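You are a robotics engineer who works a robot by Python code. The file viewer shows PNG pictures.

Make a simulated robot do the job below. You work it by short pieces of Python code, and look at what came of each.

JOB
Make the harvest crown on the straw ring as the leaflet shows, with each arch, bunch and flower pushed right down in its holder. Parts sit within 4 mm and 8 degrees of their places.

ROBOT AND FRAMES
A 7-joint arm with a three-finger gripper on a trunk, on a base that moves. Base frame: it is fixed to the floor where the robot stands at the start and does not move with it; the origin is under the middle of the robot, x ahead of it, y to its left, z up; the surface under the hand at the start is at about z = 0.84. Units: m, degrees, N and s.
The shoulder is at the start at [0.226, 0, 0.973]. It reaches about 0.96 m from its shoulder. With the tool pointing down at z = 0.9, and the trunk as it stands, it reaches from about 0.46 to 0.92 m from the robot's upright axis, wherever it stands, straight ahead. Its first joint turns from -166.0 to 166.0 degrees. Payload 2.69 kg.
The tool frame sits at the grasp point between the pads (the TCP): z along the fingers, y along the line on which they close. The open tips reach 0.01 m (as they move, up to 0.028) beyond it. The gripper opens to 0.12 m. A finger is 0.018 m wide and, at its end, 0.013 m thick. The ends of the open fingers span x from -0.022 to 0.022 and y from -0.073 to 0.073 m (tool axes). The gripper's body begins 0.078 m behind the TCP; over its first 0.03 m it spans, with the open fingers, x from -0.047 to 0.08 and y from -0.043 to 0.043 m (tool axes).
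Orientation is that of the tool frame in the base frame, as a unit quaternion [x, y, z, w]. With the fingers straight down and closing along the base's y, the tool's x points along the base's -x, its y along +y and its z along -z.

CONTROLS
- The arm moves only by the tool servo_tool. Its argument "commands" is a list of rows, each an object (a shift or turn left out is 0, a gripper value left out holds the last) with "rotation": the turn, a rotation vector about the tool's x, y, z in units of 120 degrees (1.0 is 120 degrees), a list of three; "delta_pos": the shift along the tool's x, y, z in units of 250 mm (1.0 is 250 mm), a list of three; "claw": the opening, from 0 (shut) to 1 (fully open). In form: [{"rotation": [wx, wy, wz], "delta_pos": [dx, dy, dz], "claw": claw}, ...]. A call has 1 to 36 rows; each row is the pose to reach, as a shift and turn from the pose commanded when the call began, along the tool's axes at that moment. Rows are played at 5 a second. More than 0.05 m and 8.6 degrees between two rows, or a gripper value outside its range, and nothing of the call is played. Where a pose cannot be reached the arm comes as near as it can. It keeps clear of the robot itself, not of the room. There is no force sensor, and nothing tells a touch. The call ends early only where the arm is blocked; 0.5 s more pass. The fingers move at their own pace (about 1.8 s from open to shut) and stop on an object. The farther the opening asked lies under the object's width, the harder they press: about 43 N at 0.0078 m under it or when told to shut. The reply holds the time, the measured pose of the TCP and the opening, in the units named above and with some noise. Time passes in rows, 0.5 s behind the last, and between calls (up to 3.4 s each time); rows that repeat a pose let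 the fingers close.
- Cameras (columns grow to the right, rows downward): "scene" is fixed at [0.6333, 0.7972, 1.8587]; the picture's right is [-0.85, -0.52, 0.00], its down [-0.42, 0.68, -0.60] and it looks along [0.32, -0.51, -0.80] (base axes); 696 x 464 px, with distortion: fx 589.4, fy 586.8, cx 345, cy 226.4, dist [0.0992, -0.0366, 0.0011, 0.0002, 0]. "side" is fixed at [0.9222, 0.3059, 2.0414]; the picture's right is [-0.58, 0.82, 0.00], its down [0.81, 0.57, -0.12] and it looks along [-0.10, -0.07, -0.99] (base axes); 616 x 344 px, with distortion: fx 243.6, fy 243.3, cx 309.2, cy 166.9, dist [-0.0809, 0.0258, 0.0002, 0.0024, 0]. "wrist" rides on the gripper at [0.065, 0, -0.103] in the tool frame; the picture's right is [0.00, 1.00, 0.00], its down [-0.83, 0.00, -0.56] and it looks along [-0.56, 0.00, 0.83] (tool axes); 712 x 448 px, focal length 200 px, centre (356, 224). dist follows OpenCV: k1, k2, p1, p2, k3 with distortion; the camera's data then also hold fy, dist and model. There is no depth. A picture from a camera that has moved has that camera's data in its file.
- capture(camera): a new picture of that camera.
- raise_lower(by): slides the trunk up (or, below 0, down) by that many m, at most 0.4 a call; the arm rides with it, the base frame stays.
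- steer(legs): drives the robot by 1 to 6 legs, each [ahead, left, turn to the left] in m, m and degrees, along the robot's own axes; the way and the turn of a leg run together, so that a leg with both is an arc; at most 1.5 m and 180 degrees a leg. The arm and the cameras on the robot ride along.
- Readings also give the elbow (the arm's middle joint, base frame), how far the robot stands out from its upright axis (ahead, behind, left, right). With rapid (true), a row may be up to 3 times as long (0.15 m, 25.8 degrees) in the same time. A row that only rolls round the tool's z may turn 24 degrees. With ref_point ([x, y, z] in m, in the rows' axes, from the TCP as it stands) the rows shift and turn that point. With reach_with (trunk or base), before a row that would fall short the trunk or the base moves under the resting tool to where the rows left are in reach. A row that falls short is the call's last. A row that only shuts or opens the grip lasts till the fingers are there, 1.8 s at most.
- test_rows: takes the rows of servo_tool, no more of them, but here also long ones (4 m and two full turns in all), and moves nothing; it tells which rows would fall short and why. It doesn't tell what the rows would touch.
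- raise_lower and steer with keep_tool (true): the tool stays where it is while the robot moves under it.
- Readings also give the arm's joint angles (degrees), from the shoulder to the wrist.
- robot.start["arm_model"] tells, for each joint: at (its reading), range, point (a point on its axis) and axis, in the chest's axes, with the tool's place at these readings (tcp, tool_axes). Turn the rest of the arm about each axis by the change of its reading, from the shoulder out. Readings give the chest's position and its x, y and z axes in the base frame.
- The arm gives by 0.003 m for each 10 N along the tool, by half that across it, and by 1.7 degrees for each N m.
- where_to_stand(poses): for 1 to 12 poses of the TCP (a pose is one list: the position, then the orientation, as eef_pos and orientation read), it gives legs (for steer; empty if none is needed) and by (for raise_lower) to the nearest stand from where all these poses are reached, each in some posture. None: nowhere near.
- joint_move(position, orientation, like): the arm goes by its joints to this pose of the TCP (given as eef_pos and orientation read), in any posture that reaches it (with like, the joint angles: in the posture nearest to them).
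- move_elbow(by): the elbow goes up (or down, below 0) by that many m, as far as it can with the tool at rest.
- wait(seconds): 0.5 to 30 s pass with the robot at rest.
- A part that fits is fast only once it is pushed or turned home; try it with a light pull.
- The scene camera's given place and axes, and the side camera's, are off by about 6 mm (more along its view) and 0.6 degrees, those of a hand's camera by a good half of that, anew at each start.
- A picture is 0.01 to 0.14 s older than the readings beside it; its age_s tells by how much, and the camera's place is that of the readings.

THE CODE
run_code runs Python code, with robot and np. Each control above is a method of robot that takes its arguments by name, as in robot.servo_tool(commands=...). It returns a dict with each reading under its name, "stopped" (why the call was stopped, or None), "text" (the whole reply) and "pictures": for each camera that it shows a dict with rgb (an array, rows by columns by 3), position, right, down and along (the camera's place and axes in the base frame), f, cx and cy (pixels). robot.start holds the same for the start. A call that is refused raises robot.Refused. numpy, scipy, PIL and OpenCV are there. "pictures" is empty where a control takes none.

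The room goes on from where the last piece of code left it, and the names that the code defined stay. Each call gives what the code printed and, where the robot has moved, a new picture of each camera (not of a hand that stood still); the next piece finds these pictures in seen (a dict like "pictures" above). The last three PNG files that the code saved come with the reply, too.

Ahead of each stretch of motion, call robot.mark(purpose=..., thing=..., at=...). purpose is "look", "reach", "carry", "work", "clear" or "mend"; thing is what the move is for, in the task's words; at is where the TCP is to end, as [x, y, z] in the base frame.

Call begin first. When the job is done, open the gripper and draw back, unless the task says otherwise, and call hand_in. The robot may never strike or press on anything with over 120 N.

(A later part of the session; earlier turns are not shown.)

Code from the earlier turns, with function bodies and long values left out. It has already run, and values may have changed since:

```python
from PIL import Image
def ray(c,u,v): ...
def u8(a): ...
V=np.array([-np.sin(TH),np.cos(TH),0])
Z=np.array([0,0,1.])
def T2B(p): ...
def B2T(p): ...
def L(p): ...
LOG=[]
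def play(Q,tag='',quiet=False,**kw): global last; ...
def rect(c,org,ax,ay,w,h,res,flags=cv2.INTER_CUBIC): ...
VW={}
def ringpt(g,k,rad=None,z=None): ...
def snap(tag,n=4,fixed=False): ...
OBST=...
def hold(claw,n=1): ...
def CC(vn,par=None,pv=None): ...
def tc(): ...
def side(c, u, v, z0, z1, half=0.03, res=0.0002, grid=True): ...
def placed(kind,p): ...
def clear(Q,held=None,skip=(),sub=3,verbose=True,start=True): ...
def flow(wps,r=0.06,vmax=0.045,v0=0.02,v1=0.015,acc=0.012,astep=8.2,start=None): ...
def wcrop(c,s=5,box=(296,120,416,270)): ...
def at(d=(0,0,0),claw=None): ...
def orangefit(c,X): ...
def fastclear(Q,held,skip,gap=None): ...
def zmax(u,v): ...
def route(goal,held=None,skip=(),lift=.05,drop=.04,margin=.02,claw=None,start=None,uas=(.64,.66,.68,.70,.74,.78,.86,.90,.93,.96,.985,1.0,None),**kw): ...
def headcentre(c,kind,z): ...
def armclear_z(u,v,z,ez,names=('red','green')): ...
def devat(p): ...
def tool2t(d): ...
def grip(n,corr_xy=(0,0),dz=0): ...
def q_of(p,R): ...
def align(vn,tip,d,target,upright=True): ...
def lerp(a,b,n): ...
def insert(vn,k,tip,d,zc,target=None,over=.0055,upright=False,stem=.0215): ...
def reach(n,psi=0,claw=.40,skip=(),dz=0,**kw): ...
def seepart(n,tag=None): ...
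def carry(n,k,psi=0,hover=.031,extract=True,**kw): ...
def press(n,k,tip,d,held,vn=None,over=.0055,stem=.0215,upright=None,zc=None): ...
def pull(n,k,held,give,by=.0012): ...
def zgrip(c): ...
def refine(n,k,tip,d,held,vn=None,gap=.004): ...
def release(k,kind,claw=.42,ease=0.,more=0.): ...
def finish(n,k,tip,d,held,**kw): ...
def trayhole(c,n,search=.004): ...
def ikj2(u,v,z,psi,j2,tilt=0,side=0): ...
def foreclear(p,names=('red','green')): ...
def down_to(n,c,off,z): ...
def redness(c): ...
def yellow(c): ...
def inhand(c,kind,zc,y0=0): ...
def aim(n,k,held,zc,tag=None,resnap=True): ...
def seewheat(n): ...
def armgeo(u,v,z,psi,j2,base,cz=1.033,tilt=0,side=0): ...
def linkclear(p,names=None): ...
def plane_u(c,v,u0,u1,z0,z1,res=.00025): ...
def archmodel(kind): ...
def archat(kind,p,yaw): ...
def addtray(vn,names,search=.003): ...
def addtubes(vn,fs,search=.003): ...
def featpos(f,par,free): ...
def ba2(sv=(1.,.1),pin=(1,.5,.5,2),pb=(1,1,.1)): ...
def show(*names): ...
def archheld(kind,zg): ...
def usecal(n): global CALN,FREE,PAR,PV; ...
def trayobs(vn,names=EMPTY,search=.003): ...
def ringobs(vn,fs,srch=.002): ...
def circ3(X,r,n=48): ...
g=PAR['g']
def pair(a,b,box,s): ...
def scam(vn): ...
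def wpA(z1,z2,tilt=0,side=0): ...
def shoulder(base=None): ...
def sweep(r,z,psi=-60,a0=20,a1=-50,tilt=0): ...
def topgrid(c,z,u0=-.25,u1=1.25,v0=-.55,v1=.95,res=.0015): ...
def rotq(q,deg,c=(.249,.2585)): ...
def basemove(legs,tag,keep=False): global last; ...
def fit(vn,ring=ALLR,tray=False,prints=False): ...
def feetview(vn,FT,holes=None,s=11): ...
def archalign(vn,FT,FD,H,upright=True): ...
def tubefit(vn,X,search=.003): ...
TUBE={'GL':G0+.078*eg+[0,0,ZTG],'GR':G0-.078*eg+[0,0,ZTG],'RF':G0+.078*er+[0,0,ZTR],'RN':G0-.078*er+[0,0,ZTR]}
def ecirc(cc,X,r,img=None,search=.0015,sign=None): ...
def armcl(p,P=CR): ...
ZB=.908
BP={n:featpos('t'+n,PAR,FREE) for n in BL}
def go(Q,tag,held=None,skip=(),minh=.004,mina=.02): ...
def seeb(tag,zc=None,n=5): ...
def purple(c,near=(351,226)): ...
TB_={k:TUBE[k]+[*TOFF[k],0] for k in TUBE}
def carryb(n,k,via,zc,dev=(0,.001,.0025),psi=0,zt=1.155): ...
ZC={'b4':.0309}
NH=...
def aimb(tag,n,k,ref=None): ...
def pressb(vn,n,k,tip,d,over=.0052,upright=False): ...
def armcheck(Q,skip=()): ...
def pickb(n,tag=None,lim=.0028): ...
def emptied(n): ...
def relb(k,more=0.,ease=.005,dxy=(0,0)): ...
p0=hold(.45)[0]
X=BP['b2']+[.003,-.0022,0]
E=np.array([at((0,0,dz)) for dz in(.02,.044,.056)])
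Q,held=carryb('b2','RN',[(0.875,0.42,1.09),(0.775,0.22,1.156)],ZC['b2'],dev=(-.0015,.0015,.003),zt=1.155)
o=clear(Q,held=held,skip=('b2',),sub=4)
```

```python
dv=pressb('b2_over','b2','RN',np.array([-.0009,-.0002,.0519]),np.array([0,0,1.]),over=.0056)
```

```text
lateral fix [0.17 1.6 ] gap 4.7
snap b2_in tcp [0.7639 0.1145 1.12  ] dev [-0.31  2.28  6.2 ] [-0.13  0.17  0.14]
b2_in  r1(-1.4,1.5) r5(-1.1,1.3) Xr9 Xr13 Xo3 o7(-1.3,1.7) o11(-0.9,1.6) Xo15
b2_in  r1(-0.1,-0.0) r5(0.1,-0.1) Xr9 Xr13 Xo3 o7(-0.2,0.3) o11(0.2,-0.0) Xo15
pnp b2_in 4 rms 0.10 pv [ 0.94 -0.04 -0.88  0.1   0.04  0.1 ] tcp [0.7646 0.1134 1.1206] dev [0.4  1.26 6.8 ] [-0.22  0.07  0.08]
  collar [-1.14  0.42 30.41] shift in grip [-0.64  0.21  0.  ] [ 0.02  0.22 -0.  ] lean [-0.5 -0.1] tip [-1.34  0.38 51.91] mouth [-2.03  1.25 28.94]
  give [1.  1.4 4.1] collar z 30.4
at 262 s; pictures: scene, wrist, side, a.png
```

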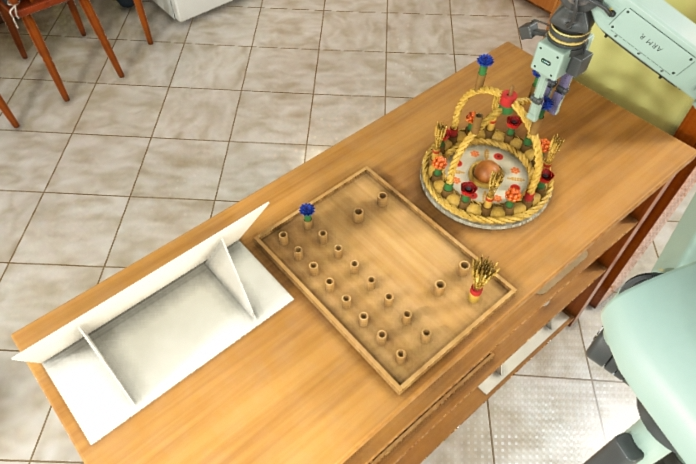

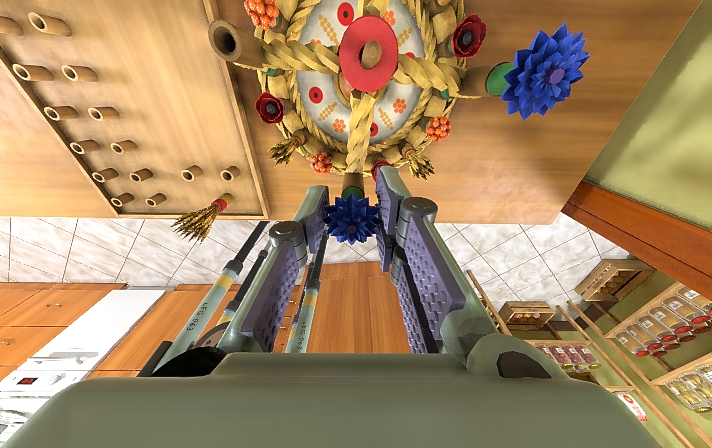

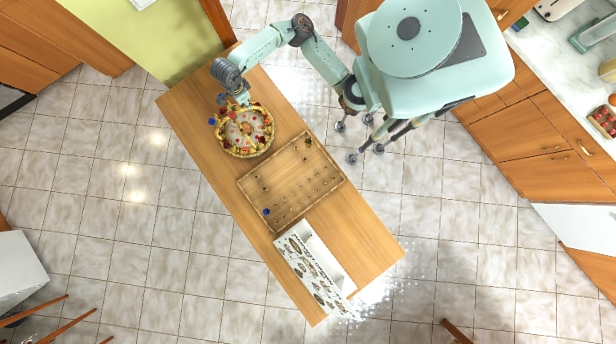

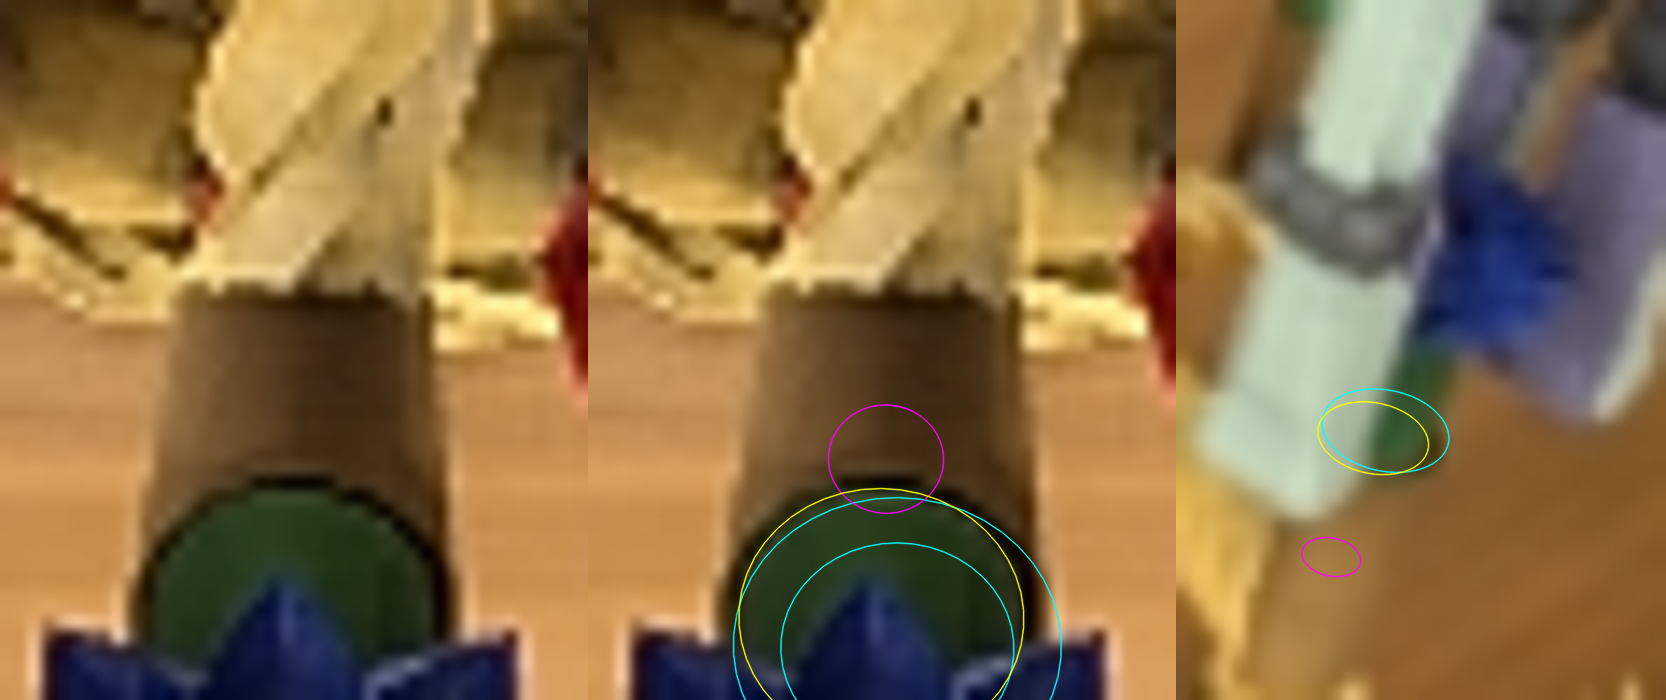

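```python
relb('RN',.0008,.0052,(-.0006,-.0008))
p0=hold(.45)[0]; X=BP['b1']+[.0055,-.0025,0]
E=np.array([at((0,0,dz)) for dz in(.018,.040,.052)])
Q=np.r_[E,flow([(0.80,0.22,1.168,0,0,0,.45),(0.91,0.38,1.095,0,0,0,.45),(X[0],X[1],1.0,0,0,0,.44,.05),(X[0],X[1],ZB-.002,0,0,0,.42)],start=E[-1],v0=.015,v1=.01)]
o=clear(Q,skip=('b1',),sub=4); print([(Q[i,:3].round(3).tolist(),round(min(x[0] for x in o[4*i+1:4*i+5])*1000),str(o[4*i+4][1])) for i in range(len(Q))])
robot.mark(purpose='reach',thing='cornflower',at=L(T2B([*BP['b1'][:2],ZB])))
if armcheck(Q,('b1',))>30 and go(Q,'b1_at',skip=('b1',)): print(pickb('b1'))
```

```text
hand 0.007 (BRN, row 4.8)  rows 18
[([0.764, 0.111, 1.136], 10, 'BRN'), ([0.764, 0.111, 1.158], 10, 'BRN'), ([0.764, 0.111, 1.17], 12, 'BRN'), ([0.77, 0.131, 1.17], 7, 'BRN'), ([0.781, 0.162, 1.169], 7, 'BRN'), ([0.796, 0.202, 1.166], 11, 'BRN'), ([0.816, 0.241, 1.157], 46, 'green'), ([0.839, 0.277, 1.142], 53, 'green'), ([0.863, 0.311, 1.126], 66, 'green'), ([0.886, 0.346, 1.11], 92, 'green'), ([0.91, 0.379, 1.092], 125, 'green'), ([0.932, 0.411, 1.07], 150, 'leaf'), ([0.954, 0.442, 1.047], 138, 'leaf'), ([0.976, 0.473, 1.022], 108, 'leaf'), ([0.993, 0.495, 0.988], 84, 'leaf'), ([0.997, 0.502, 0.95], 52, 'w1'), ([0.997, 0.502, 0.922], 30, 'w1'), ([0.997, 0.502, 0.906], 22, 'w1')]
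arm [116, 138, 150, 149, 153, 148, 126, 101, 79, 55, 40, 39, 51, 73, 91, 84, 76, 71]
hand 0.007 (BRN, row 4.8)  rows 18
every row is in reach | arm clearance 0.083 row 12 end q [ -1. 106. -98.  64. -72.  90.  44.]
b1_at t 267.2 n 18 uvz [0.9961 0.5033 0.9081] err [-1.1  1.7  2.1] ang [ 0.2 -0.  -0.1] gap 0.0508 q [-0.3, 104.9, -95.6, 64.8, -74.3, 91.5, 44.7] el [0.71 0.28 1.13] cz 1.0365
snap b1_at tcp [0.9959 0.5024 0.9067] dev [-1.3   0.79  0.69] [-0.13  0.12  0.15]
  purple [-4.04 -1.02 -7.47] r 4.6 collar [-2.54 -1.07 31.43] e 0.05
  err [-2.49 -1.34] dz -0.4
snap b1_at2 tcp [0.993  0.5047 0.9077] dev [-1.66  1.74  1.75] [-0.14  0.09  0.08]
  purple [-1.18  0.04 -6.34] r 4.6 collar [ 0.12  0.39 32.56] e 0.05
  err [ 0.27 -0.08] dz -1.6
b1_grip t 268.6 n 1 uvz [0.9926 0.5053 0.9093] err [-2.1  2.3  3.3] ang [ 0.2 -0.  -0.1] gap 0.0326 q [0.0, 105.0, -95.4, 65.7, -74.2, 91.5, 45.3] el [0.71 0.27 1.13] cz 1.0365
snap b1_grip tcp [0.993  0.5047 0.9078] dev [-1.68  1.74  1.76] [-0.13  0.1   0.09]
  purple [-1.25  0.29 -6.33] r 4.7 collar [ 0.15  0.51 32.57] e 0.10
True
at 269 s; pictures: scene, wrist, side, a.png
```

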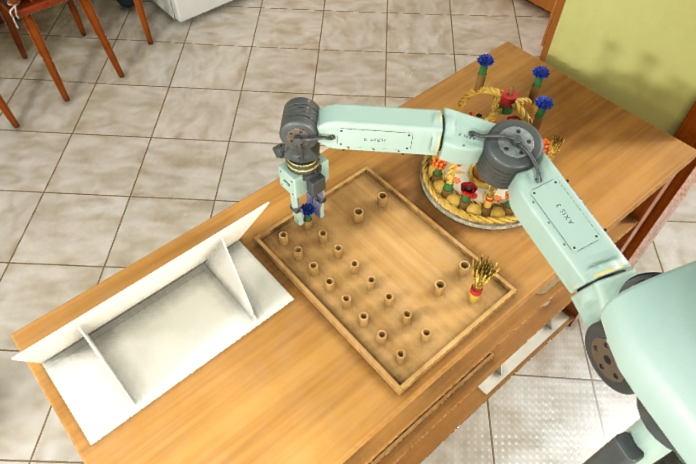

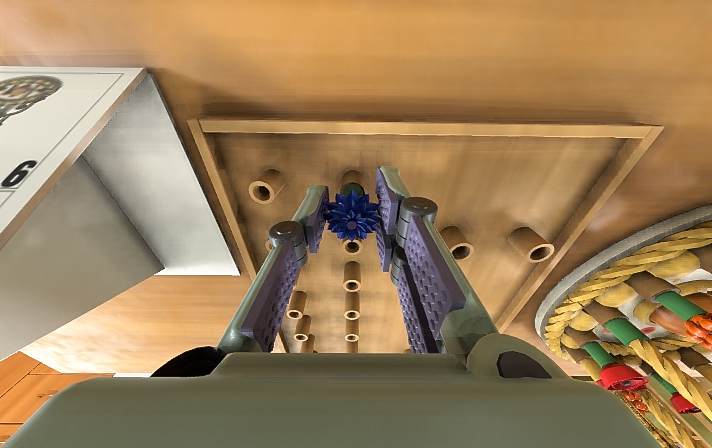

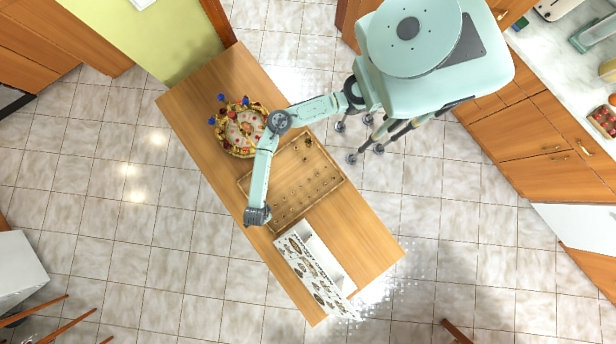

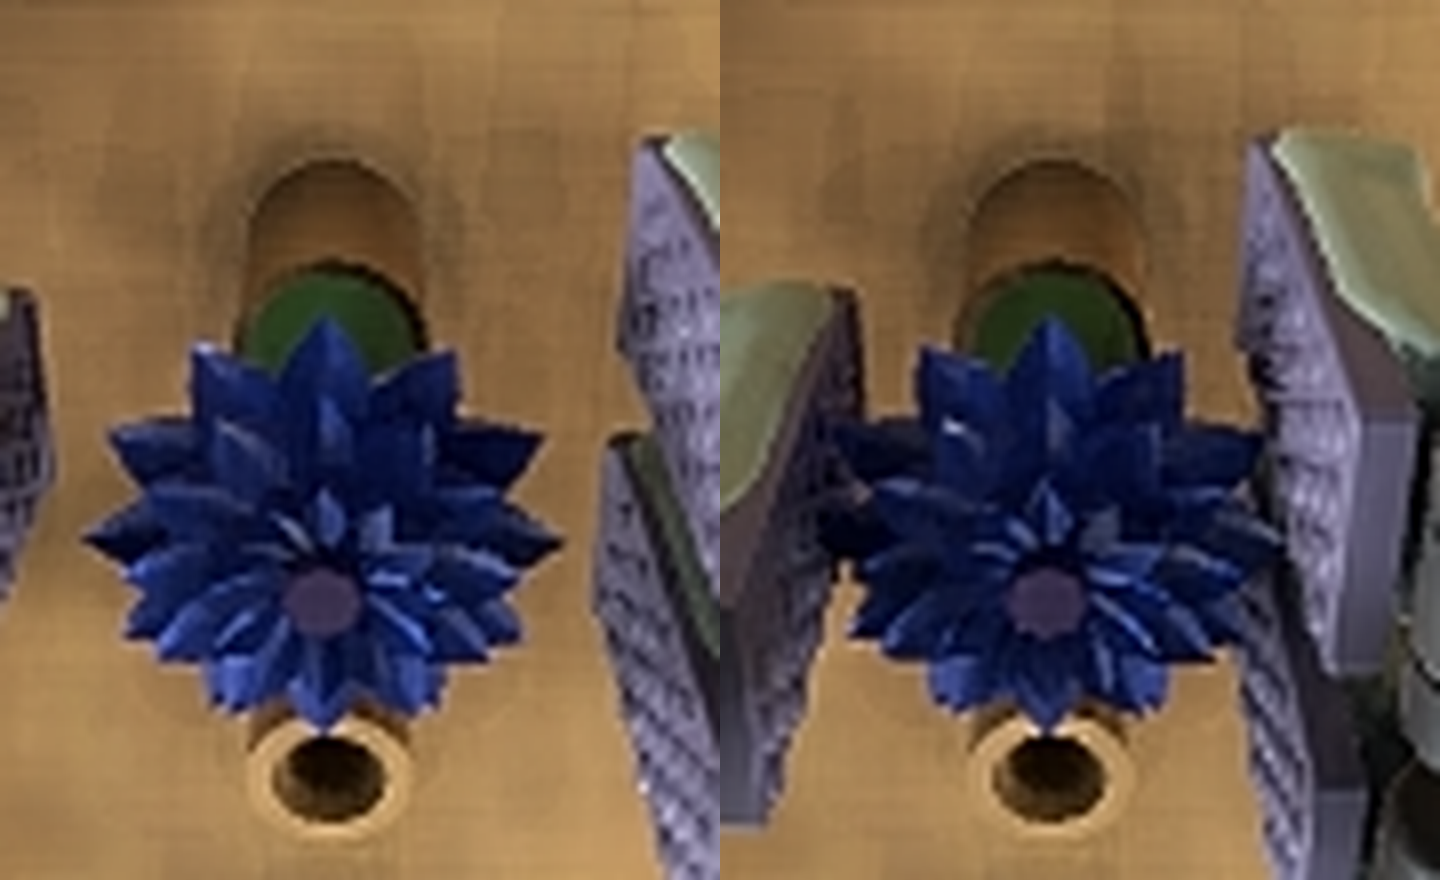

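```python
TB_['GL']=TUBE['GL']+[.0005,0,0]
Q,held=carryb('b1','GL',[(0.945,0.42,1.085),(0.868,0.26,1.147)],ZC['b1'],dev=(-.0008,.001,.003),zt=1.145)
o=clear(Q,held=held,skip=('b1',),sub=4); print([(Q[i,:3].round(3).tolist(),round(min(x[0] for x in o[4*i+1:4*i+5])*1000),round(min(x[2] for x in o[4*i+1:4*i+5])*1000),str(o[4*i+4][3])) for i in range(len(Q))]); 
robot.mark(purpose='carry',thing='cornflower',at=L(T2B(TB_['GL']+[0,0,ZC['b1']])))
if armcheck(Q,('b1',))>30 and go(Q,'b1_over',held=held,skip=('b1',)):
    emptied('b1'); c=snap('b1_over',8,fixed=True); p,R=fit('b1_over',ring=NH); tip,d,hl=aimb('b1_over','b1','GL')
```

```text
hand 0.027 (green, row 16.0) part -0.004 (green, row 16.0) rows 16
[([0.995, 0.503, 0.912], 29, 50, 'w1'), ([0.995, 0.503, 0.921], 32, 52, 'w1'), ([0.995, 0.503, 0.933], 37, 52, 'w1'), ([0.995, 0.503, 0.948], 45, 54, 'w1'), ([0.994, 0.501, 0.973], 59, 61, 'w1'), ([0.984, 0.485, 1.005], 81, 80, 'w1'), ([0.969, 0.459, 1.037], 100, 116, 'o1'), ([0.952, 0.431, 1.067], 133, 139, 'o1'), ([0.935, 0.399, 1.09], 166, 168, 'o1'), ([0.917, 0.362, 1.107], 148, 164, 'green'), ([0.899, 0.324, 1.122], 110, 133, 'green'), ([0.881, 0.286, 1.136], 75, 97, 'green'), ([0.866, 0.246, 1.145], 48, 57, 'green'), ([0.856, 0.211, 1.146], 37, 24, 'green'), ([0.85, 0.186, 1.144], 36, 8, 'green'), ([0.848, 0.181, 1.132], 27, -4, 'green')]
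arm [72, 75, 78, 83, 89, 82, 65, 53, 44, 47, 59, 79, 93, 103, 109, 105]
hand 0.027 (green, row 16.0) part -0.004 (green, row 16.0) rows 16
every row is in reach | arm clearance 0.081 row 7 end q [ 46. 119. -72.  78. -63. 111.  22.]
b1_over t 272.3 n 16 uvz [0.847  0.1809 1.1348] err [-1.4 -0.1  2.4] ang [ 0.2 -0.  -0.1] gap 0.0326 q [46.2, 118.7, -70.9, 78.1, -63.9, 112.4, 22.1] el [0.53 0.09 1.22] cz 1.0351
snap b1_over tcp [0.8482 0.1819 1.1324] dev [-0.25  0.84  0.07] [-0.08 -0.    0.16]
b1_over  r1(1.1,1.2) r5(1.3,0.9) Xr9 r13(1.2,1.4) o3(1.2,1.0) Xo7 o11(1.7,1.2) o15(1.0,1.3)
b1_over  r1(0.0,0.0) r5(-0.0,0.0) Xr9 r13(-0.1,0.0) o3(0.1,0.0) Xo7 o11(0.2,-0.2) o15(-0.1,0.0)
pnp b1_over 6 rms 0.06 pv [ 0.48  1.07 -0.53 -0.06  0.03  0.09] tcp [0.8475 0.1813 1.1335] dev [-0.95  0.29  1.18] [-0.15  0.06  0.1 ]
  collar [-0.65  0.9  32.57] shift in grip [-0.8  0.4  0. ] [0.03 0.1  0.  ] lean [-1.1  0.3] tip [-1.07  1.02 54.07] mouth [ 0.21 -0.87 57.24]
at 272 s; pictures: scene, wrist, side, a.png
```

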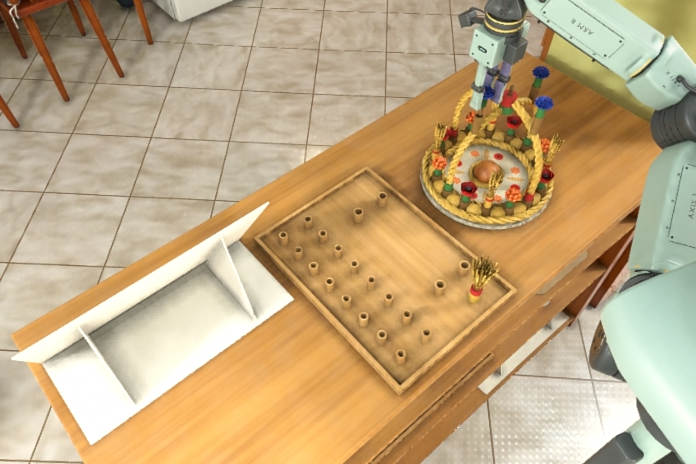

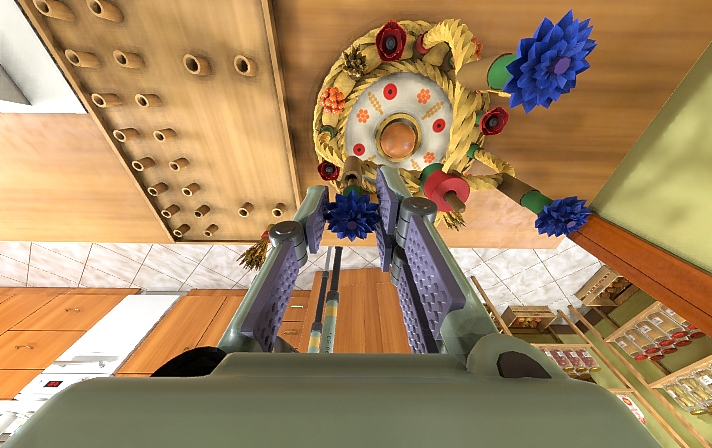

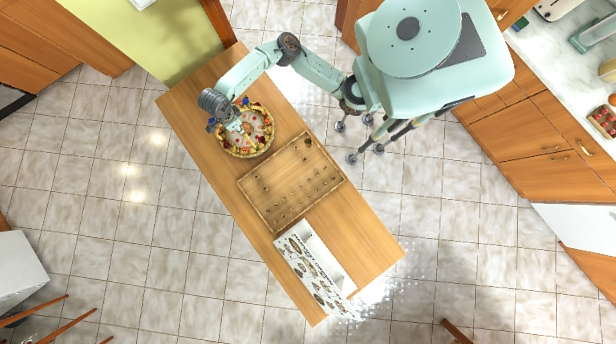

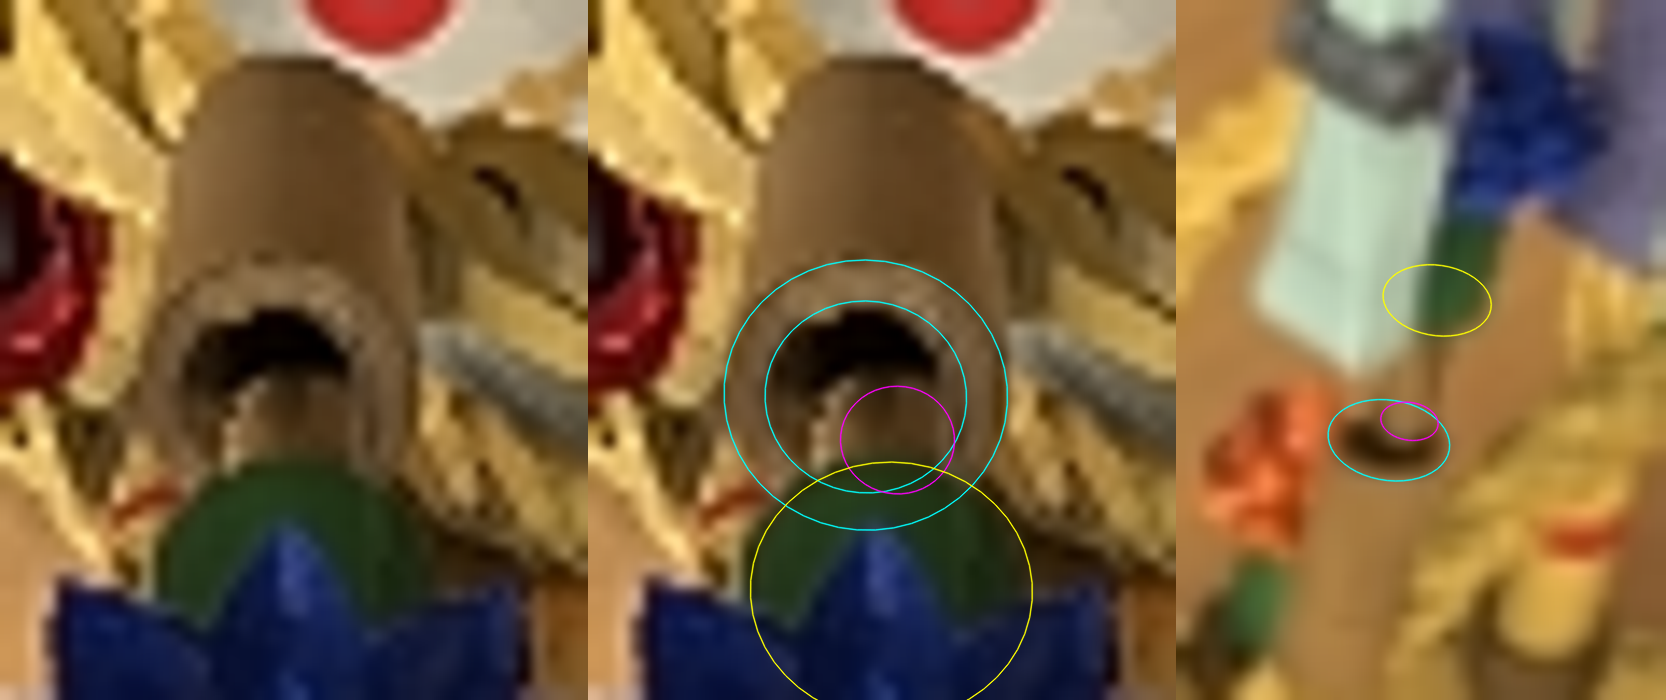

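```python
dv=pressb('b1_over','b1','GL',np.array([0,-.0002,.0541]),np.array([0,0,1.]),over=.0064)
```

```text
lateral fix [0.2  0.66] gap 3.1
snap b1_in tcp [0.8465 0.183  1.1076] dev [-2.1   1.37  6.26] [-0.25 -0.24  0.21]
b1_in  r1(-0.1,0.5) r5(0.0,0.2) Xr9 r13(0.1,0.6) o3(-0.1,0.4) Xo7 o11(0.4,0.3) o15(-0.1,0.6)
b1_in  r1(0.0,0.0) r5(0.1,-0.0) Xr9 r13(-0.0,0.0) o3(-0.0,0.1) Xo7 o11(0.1,-0.2) o15(-0.1,0.0)
pnp b1_in 6 rms 0.06 pv [ 0.25  0.29 -0.62  0.02 -0.04  0.09] tcp [0.8467 0.1829 1.1083] dev [-1.97  1.19  6.93] [-0.27 -0.25  0.11]
  collar [ 0.23  0.36 32.57] shift in grip [ 0.09 -0.14  0.  ] [0.03 0.1  0.  ] lean [ 0.2 -0.5] tip [ 0.3   0.18 54.07] mouth [ 0.82  0.7  31.96]
  give [-1.   0.9  5.8] collar z 32.6
at 274 s; pictures: scene, wrist, side, a.png
```

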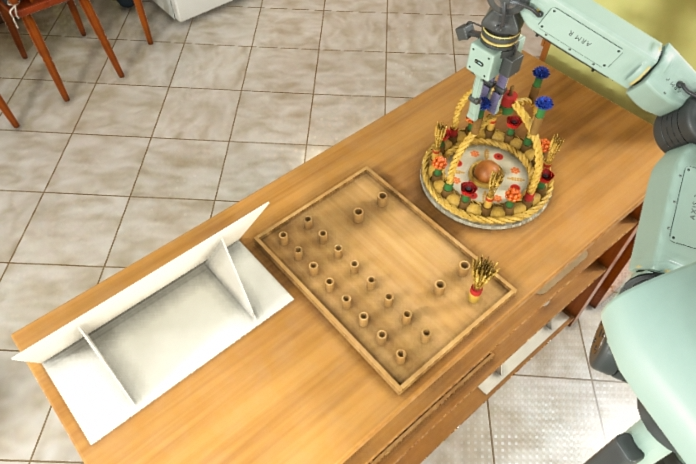

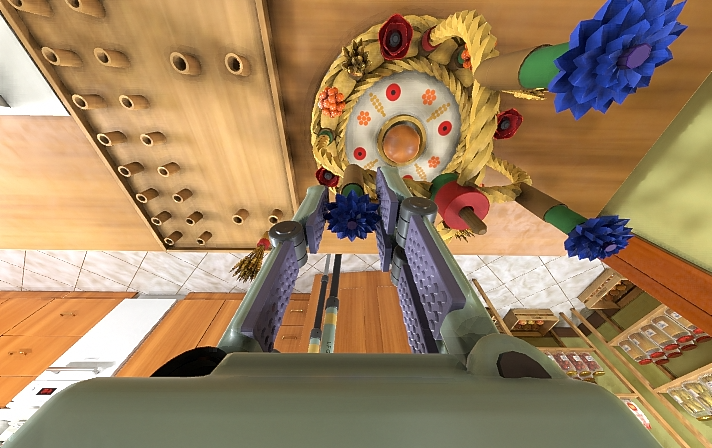

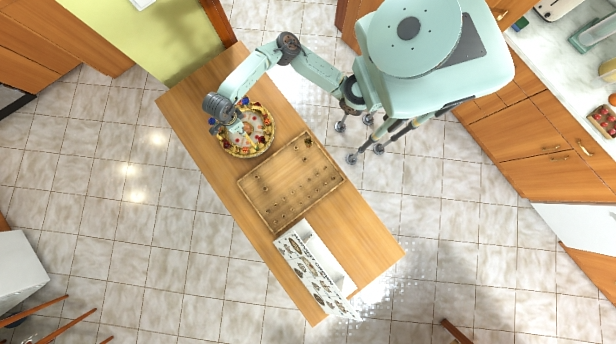

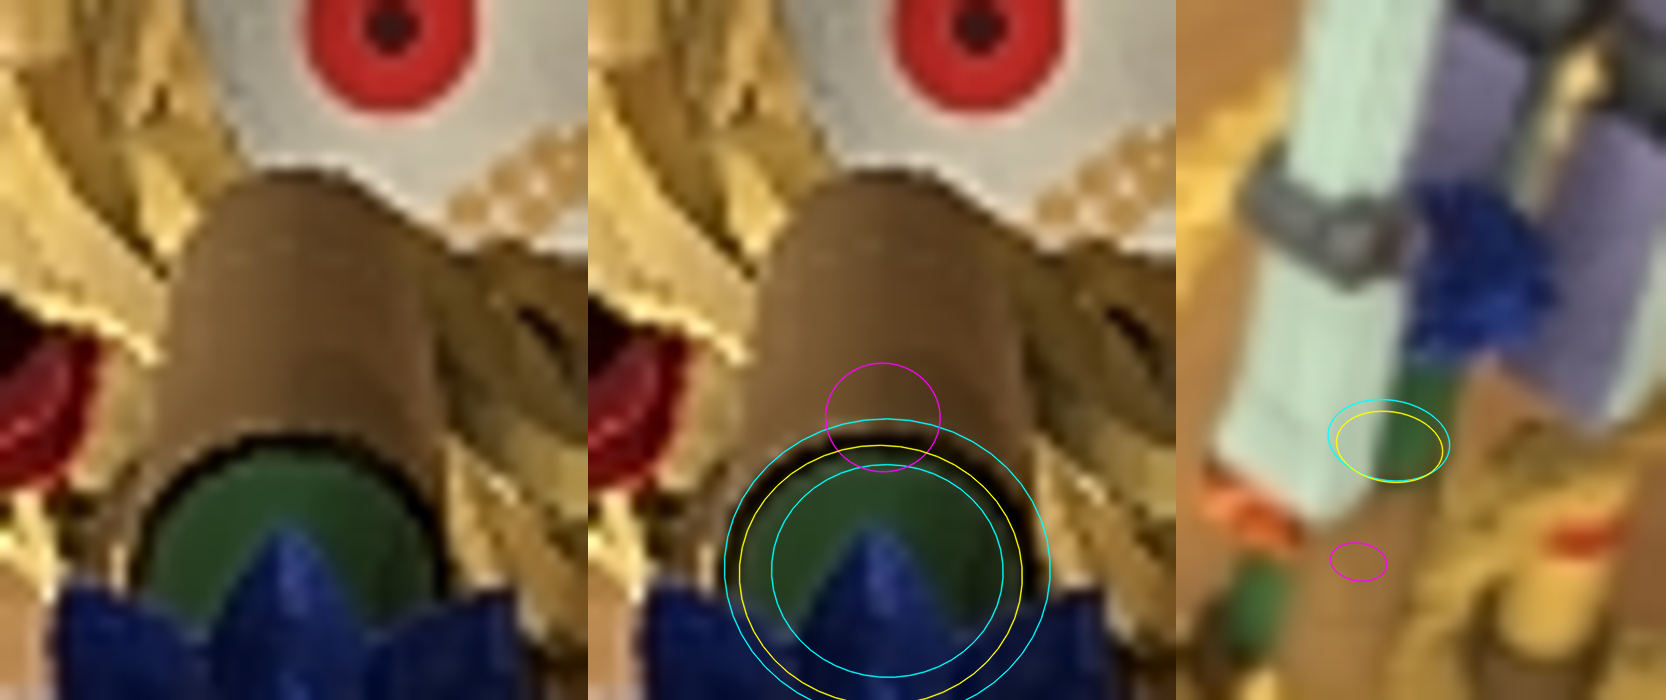

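```python
fit('b4_grip',ring=[],tray=True)
vs=[('S',scam('b1_in')),('b4_at',CC('b4_at')),('b2_in',CC('b2_in')),('r_in',CC('r_in')),('g_at',CC('g_at'))]
ims=[side(c,.6418,.3705,.845,.99,half=.04,res=.0002) for n,c in vs]
Image.fromarray(np.hstack(ims)).save('a.png')
print([ (n,B2T(c['position']).round(3)) for n,c in vs])
```

```text
b4_grip  p3(-1.5,-0.1)
b4_grip 
b4_grip 
b4_grip 
Traceback (most recent call last):
  File "code109", line 8, in fit
    ringobs(vn,fs,s_); pnp(vn,verbose=False); cc=CC(vn)
                       ~~~^^^^^^^^^^^^^^^^^^
  File "code38", line 12, in pnp
    o=least_squares(r_,np.zeros(6)); PV[vn]=o.x; p,R=bapose(vn); c=VW[vn]; c['ptrue']=B2T(p); c['Rtrue']=R
  File "code38", line 11, in r_
    e=((PT(CC(vn,pv={vn:x}),X)-uv)/.12).ravel(); e=np.sign(e)*np.sqrt(8*(np.sqrt(1+e*e/4)-1)); return np.r_[e,x/np.repeat(sv,3)]
        ~~^^^^^^^^^^^^^^^^^^^^
  File "code16", line 11, in PT
    def PT(c,X): return projf(c,np.asarray(X,float)@RT.T)
                                ~~~~~~~~~~~~~~~~~~~^~~~~
ValueError: matmul: Input operand 1 has a mismatch in its core dimension 0, with gufunc signature (n?,k),(k,m?)->(n?,m?) (size 3 is different from 0)
at 274 s; pictures: none, as the robot has not moved
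```

```python
vs=[('S',scam('b1_in')),('b4_at',CC('b4_at')),('b2_in',CC('b2_in')),('r_in',CC('r_in')),('g_at',CC('g_at'))]
ims=[side(c,.6418,.3705,.845,.99,half=.04,res=.0002) for n,c in vs]
Image.fromarray(np.hstack(ims)).save('a.png')
print([ (n,B2T(c['position']).round(3)) for n,c in vs])
Image.fromarray(wcrop(VW['b4_at'],7,(530,195,712,370))).save('b.png')
```

```text
[('S', array([0.363, 0.955, 1.86 ])), ('b4_at', array([0.749, 0.567, 1.005])), ('b2_in', array([0.826, 0.112, 1.22 ])), ('r_in', array([0.899, 0.097, 1.193])), ('g_at', array([0.88 , 0.408, 1.145]))]
at 274 s; pictures: a.png, b.png
```

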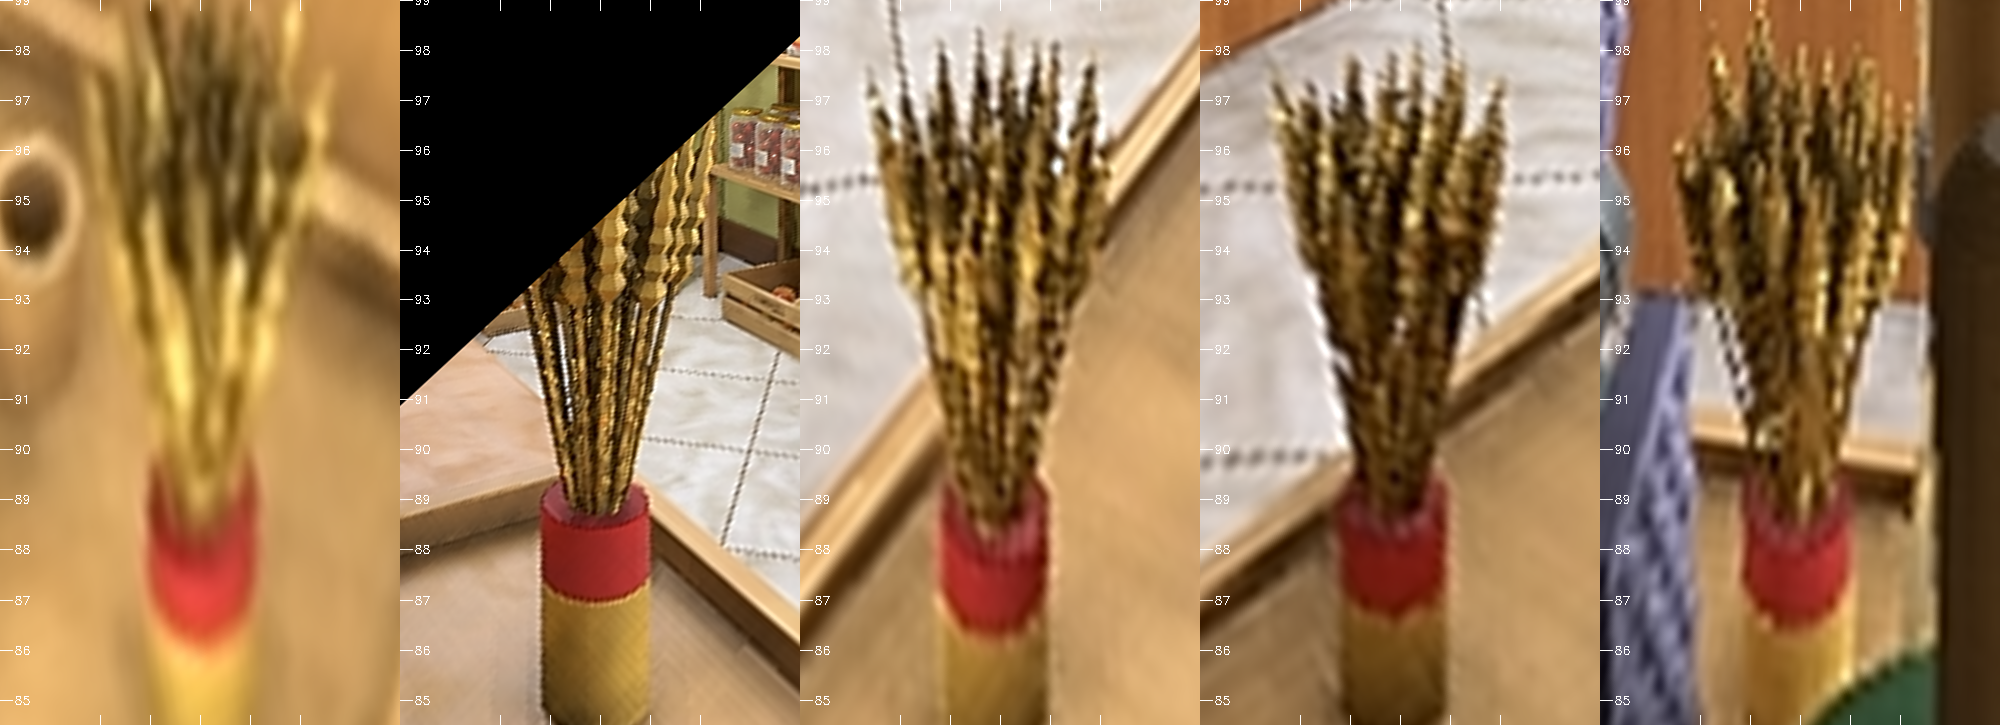

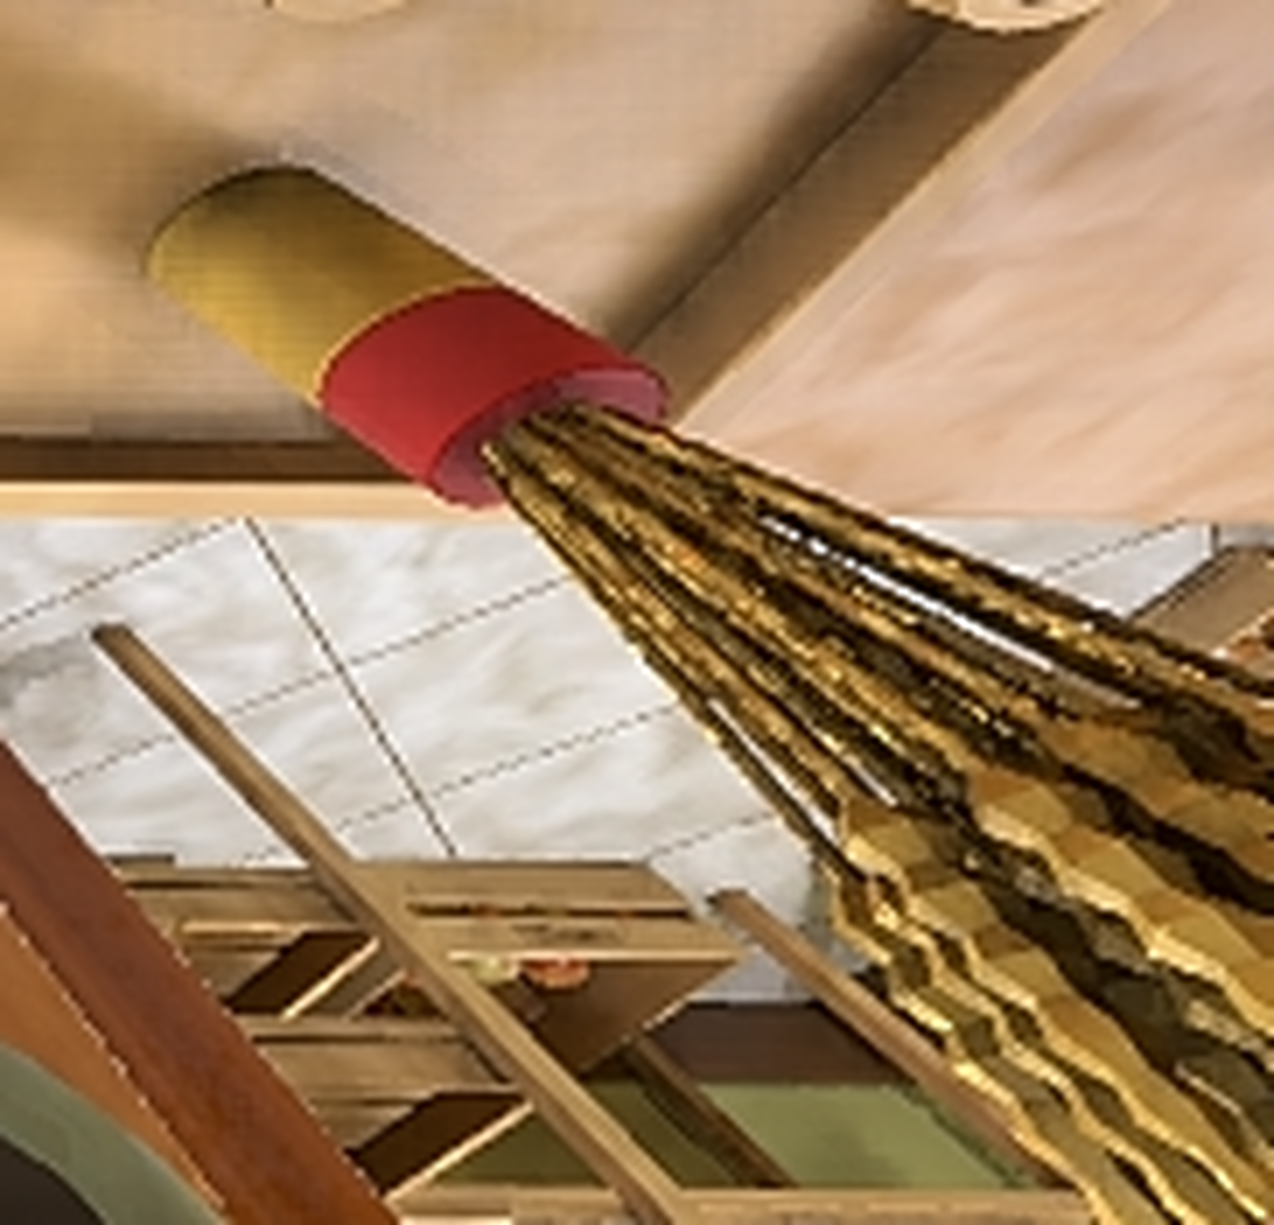

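```python
print([(t,r['finger_gap'],round(B2T(r['eef_pos'])[2],4)) for t,q_,r in LOG if t.endswith('_grip')])
def onx(uv,x):
    o,r=ray(tc(),*uv); return (o+r*(x-o[0])/r[0])
Image.fromarray(np.hstack([wcrop(VW['w1_grip'],5,(250,150,450,370)),wcrop(VW['r_over'],5,(250,150,450,370))])).save('a.png')
ims=[]
for n in('w1_pre','w2_pre'):
    print(n,'S' in VW[n])
cs=scam('r_grip'); p=VW['r_grip']['ptrue']
Image.fromarray(u8(rect(cs,T2B(p+[-.009,.06,.13]),-V,-Z,.12+1e-9,.17+1e-9,.0002))).save('b.png')
ims=[side(CC('r_in'),*ringpt(g,14)[:2],.885,1.02,half=.03),side(CC('r_in'),*ringpt(g,2)[:2],.885,1.02,half=.03),side(CC('r_at'),*ringpt(g,10)[:2],.885,1.02,half=.03),side(CC('g_at'),*ringpt(g,10)[:2],.885,1.02,half=.03)]
Image.fromarray(np.hstack(ims)).save('c.png')
```

```text
[('ball_grip', 0.0566, np.float64(0.8849)), ('p1_grip', 0.0337, np.float64(0.9178)), ('p2_grip', 0.0331, np.float64(0.9174)), ('p3_grip', 0.0337, np.float64(0.9168)), ('p4_grip', 0.034, np.float64(0.9169)), ('o3_grip', 0.0321, np.float64(0.9159)), ('o4_grip', 0.0322, np.float64(0.9169)), ('o2_grip', 0.032, np.float64(0.9169)), ('o1_grip', 0.032, np.float64(0.916)), ('w3_grip', 0.0197, np.float64(0.9171)), ('w4_grip', 0.0195, np.float64(0.9183)), ('w2_grip', 0.0211, np.float64(0.9237)), ('w1_grip', 0.019, np.float64(0.9168)), ('g_grip', 0.0284, np.float64(1.0444)), ('r_grip', 0.0285, np.float64(1.0796)), ('b4_grip', 0.0323, np.float64(0.907)), ('b3_grip', 0.032, np.float64(0.9068)), ('b2_grip', 0.0324, np.float64(0.9063)), ('b1_grip', 0.0326, np.float64(0.9093))]
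w1_pre False
w2_pre False
at 274 s; pictures: a.png, b.png, c.png
```

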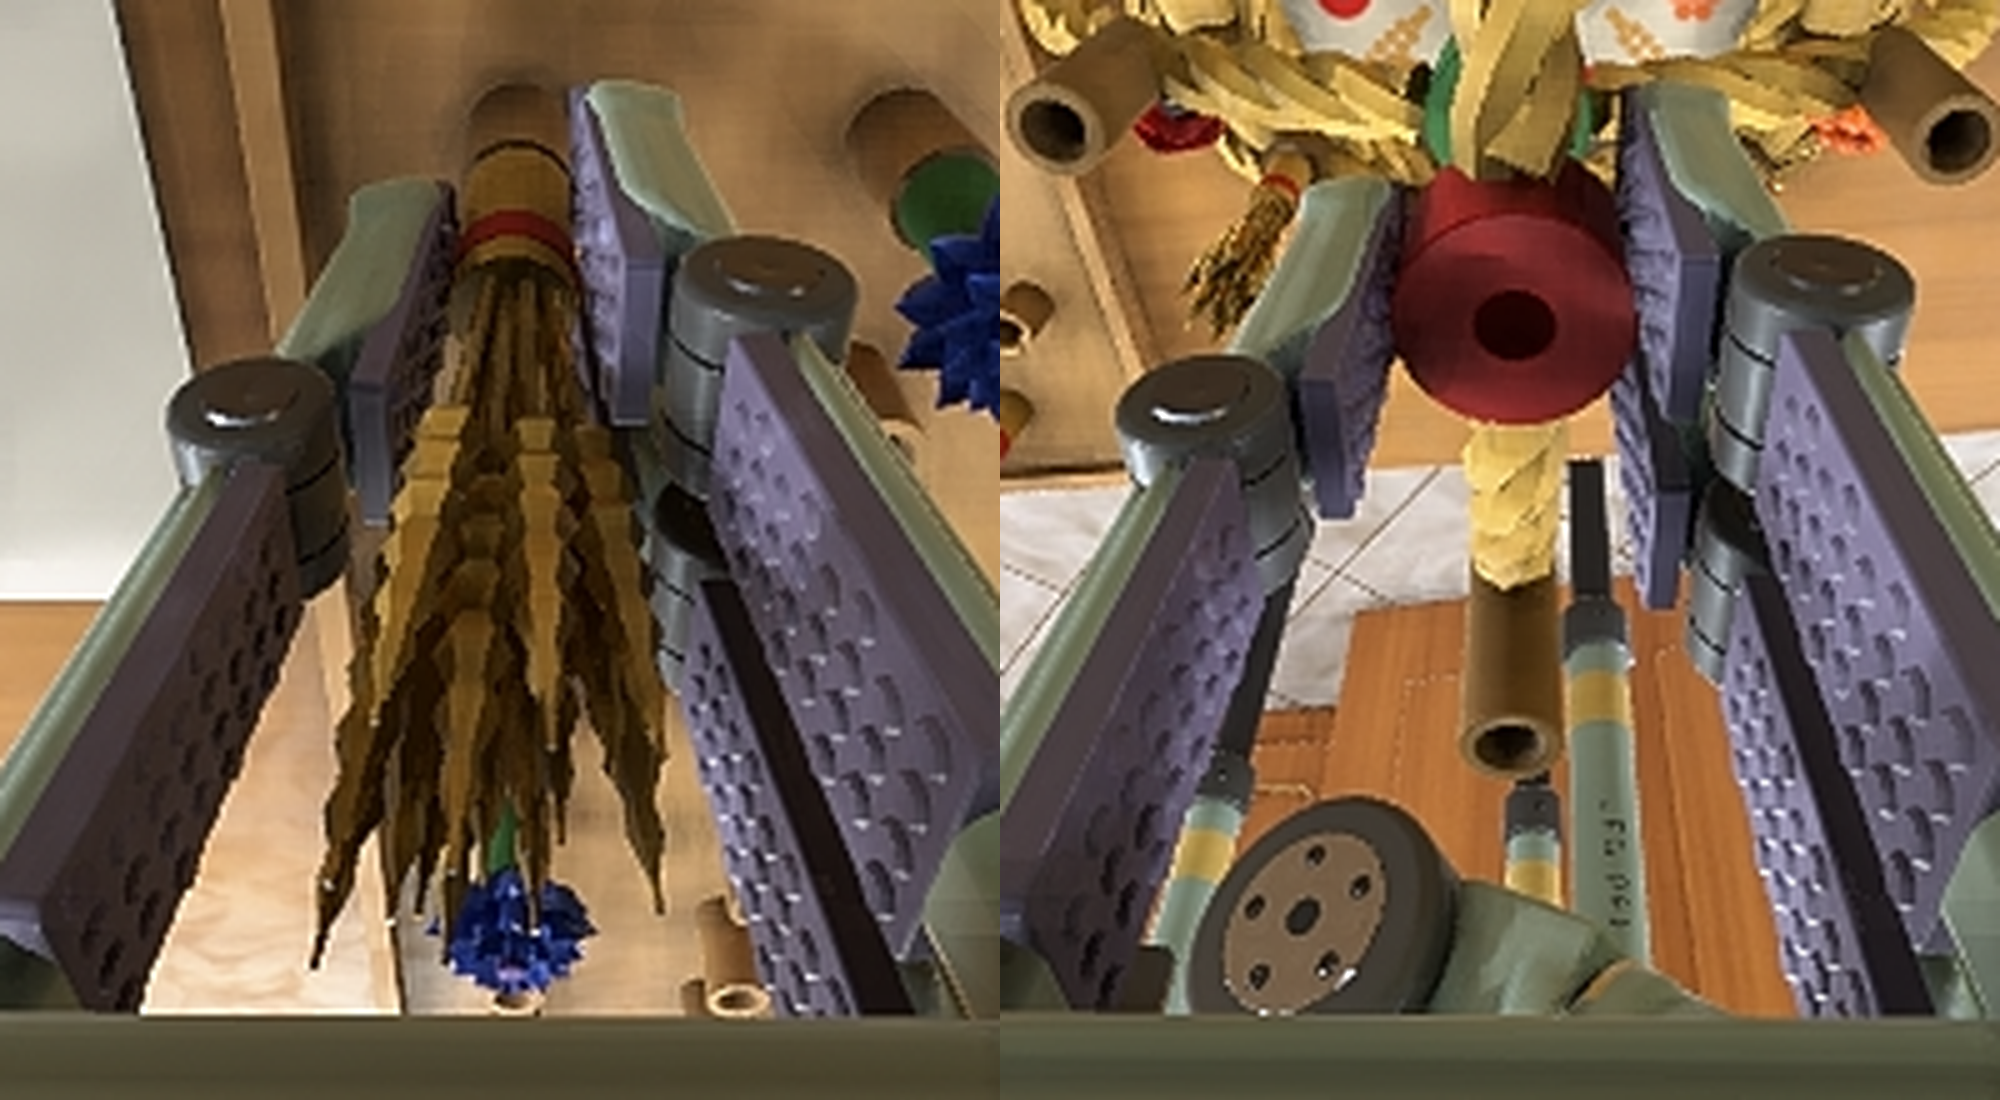

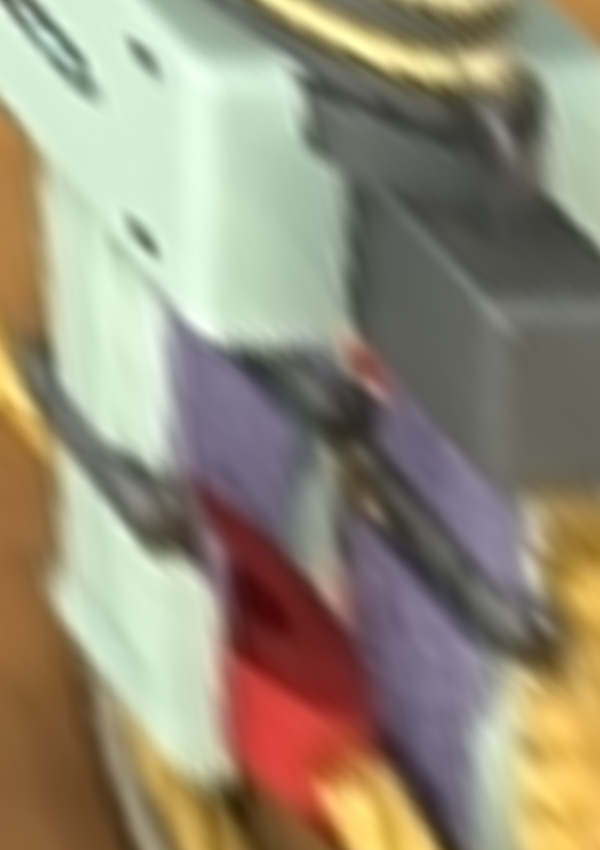

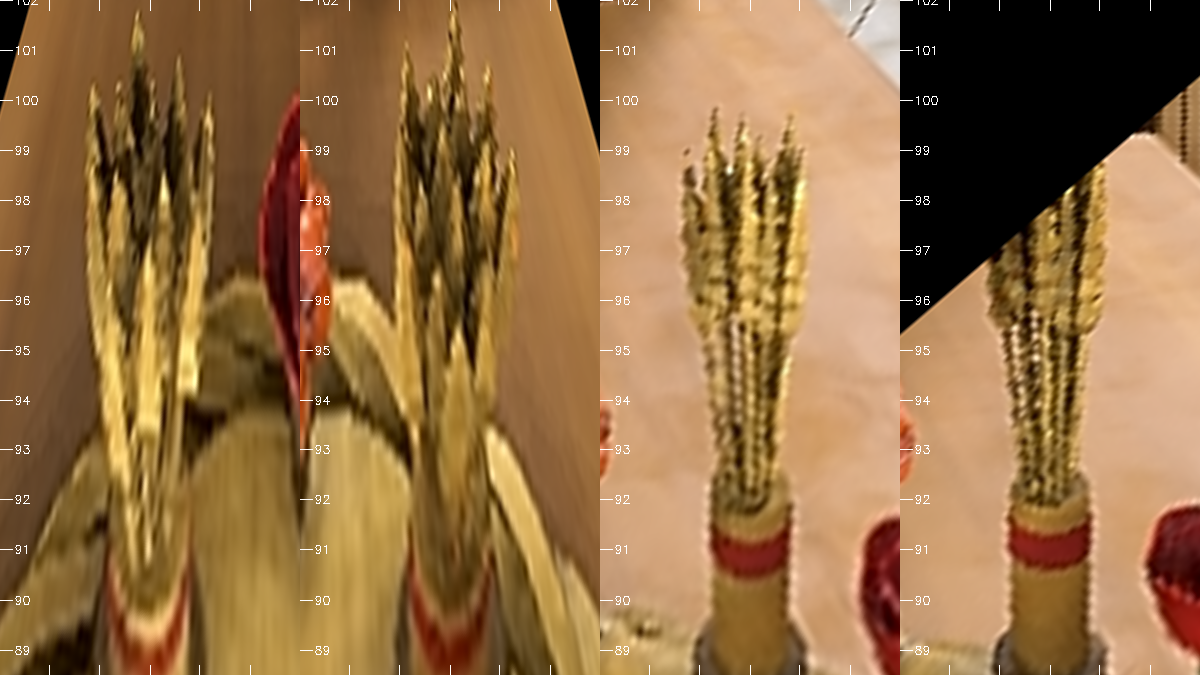

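```python
Image.fromarray(np.hstack([wcrop(VW[t],7,(300,155,400,260)) for t in('w1_grip','w2_grip','b1_grip')])).save('a.png')
f=lambda px,py:(250+px/5-.5,150+py/5-.5)
print('gap 28: left prox',[(onx(f(*q_),.008)*1000).round(1) for q_ in((235,460),(30,910))],'right prox',[(onx(f(*q_),.021)*1000).round(1) for q_ in((783,335),(975,775))])
print('gap 28: left pad',[(onx(f(*q_),.009)*1000).round(1) for q_ in((400,182),(335,380))],'right pad',[(onx(f(*q_),.022)*1000).round(1) for q_ in((620,88),(685,260))])
print('gap 19: left prox',[(onx(f(*q_),.008)*1000).round(1) for q_ in((280,465),(40,910))],'right prox',[(onx(f(*q_),.021)*1000).round(1) for q_ in((733,340),(965,775))])
print('gap 19: left pad',[(onx(f(*q_),.009)*1000).round(1) for q_ in((455,185),(385,385))],'right pad',[(onx(f(*q_),.022)*1000).round(1) for q_ in((570,88),(625,265))])
```

```text
gap 28: left prox [array([  8. , -22.4, -32.8]), array([  8. , -24. , -70.9])] right prox [array([ 21. ,  22.1, -33. ]), array([ 21. ,  22.9, -71.4])]
gap 28: left pad [array([  9. , -14.6,  24.1]), array([  9. , -15.6, -22.1])] right pad [array([22. , 13.5, 23.5]), array([ 22. ,  15.7, -22.5])]
gap 19: left prox [array([  8. , -18.5, -33.4]), array([  8. , -23.5, -70.9])] right prox [array([ 21. ,  18.1, -33.8]), array([ 21. ,  22.4, -71.4])]
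gap 19: left pad [array([ 9. , -7.3, 23.3]), array([  9. , -10.9, -22.9])] right pad [array([22. ,  7.3, 23.3]), array([ 22. ,  10.5, -23.5])]
at 274 s; pictures: none, as the robot has not moved
```

View /tmp/a.png

```text
The path /tmp/a.png does not exist. Please provide a valid path.
```

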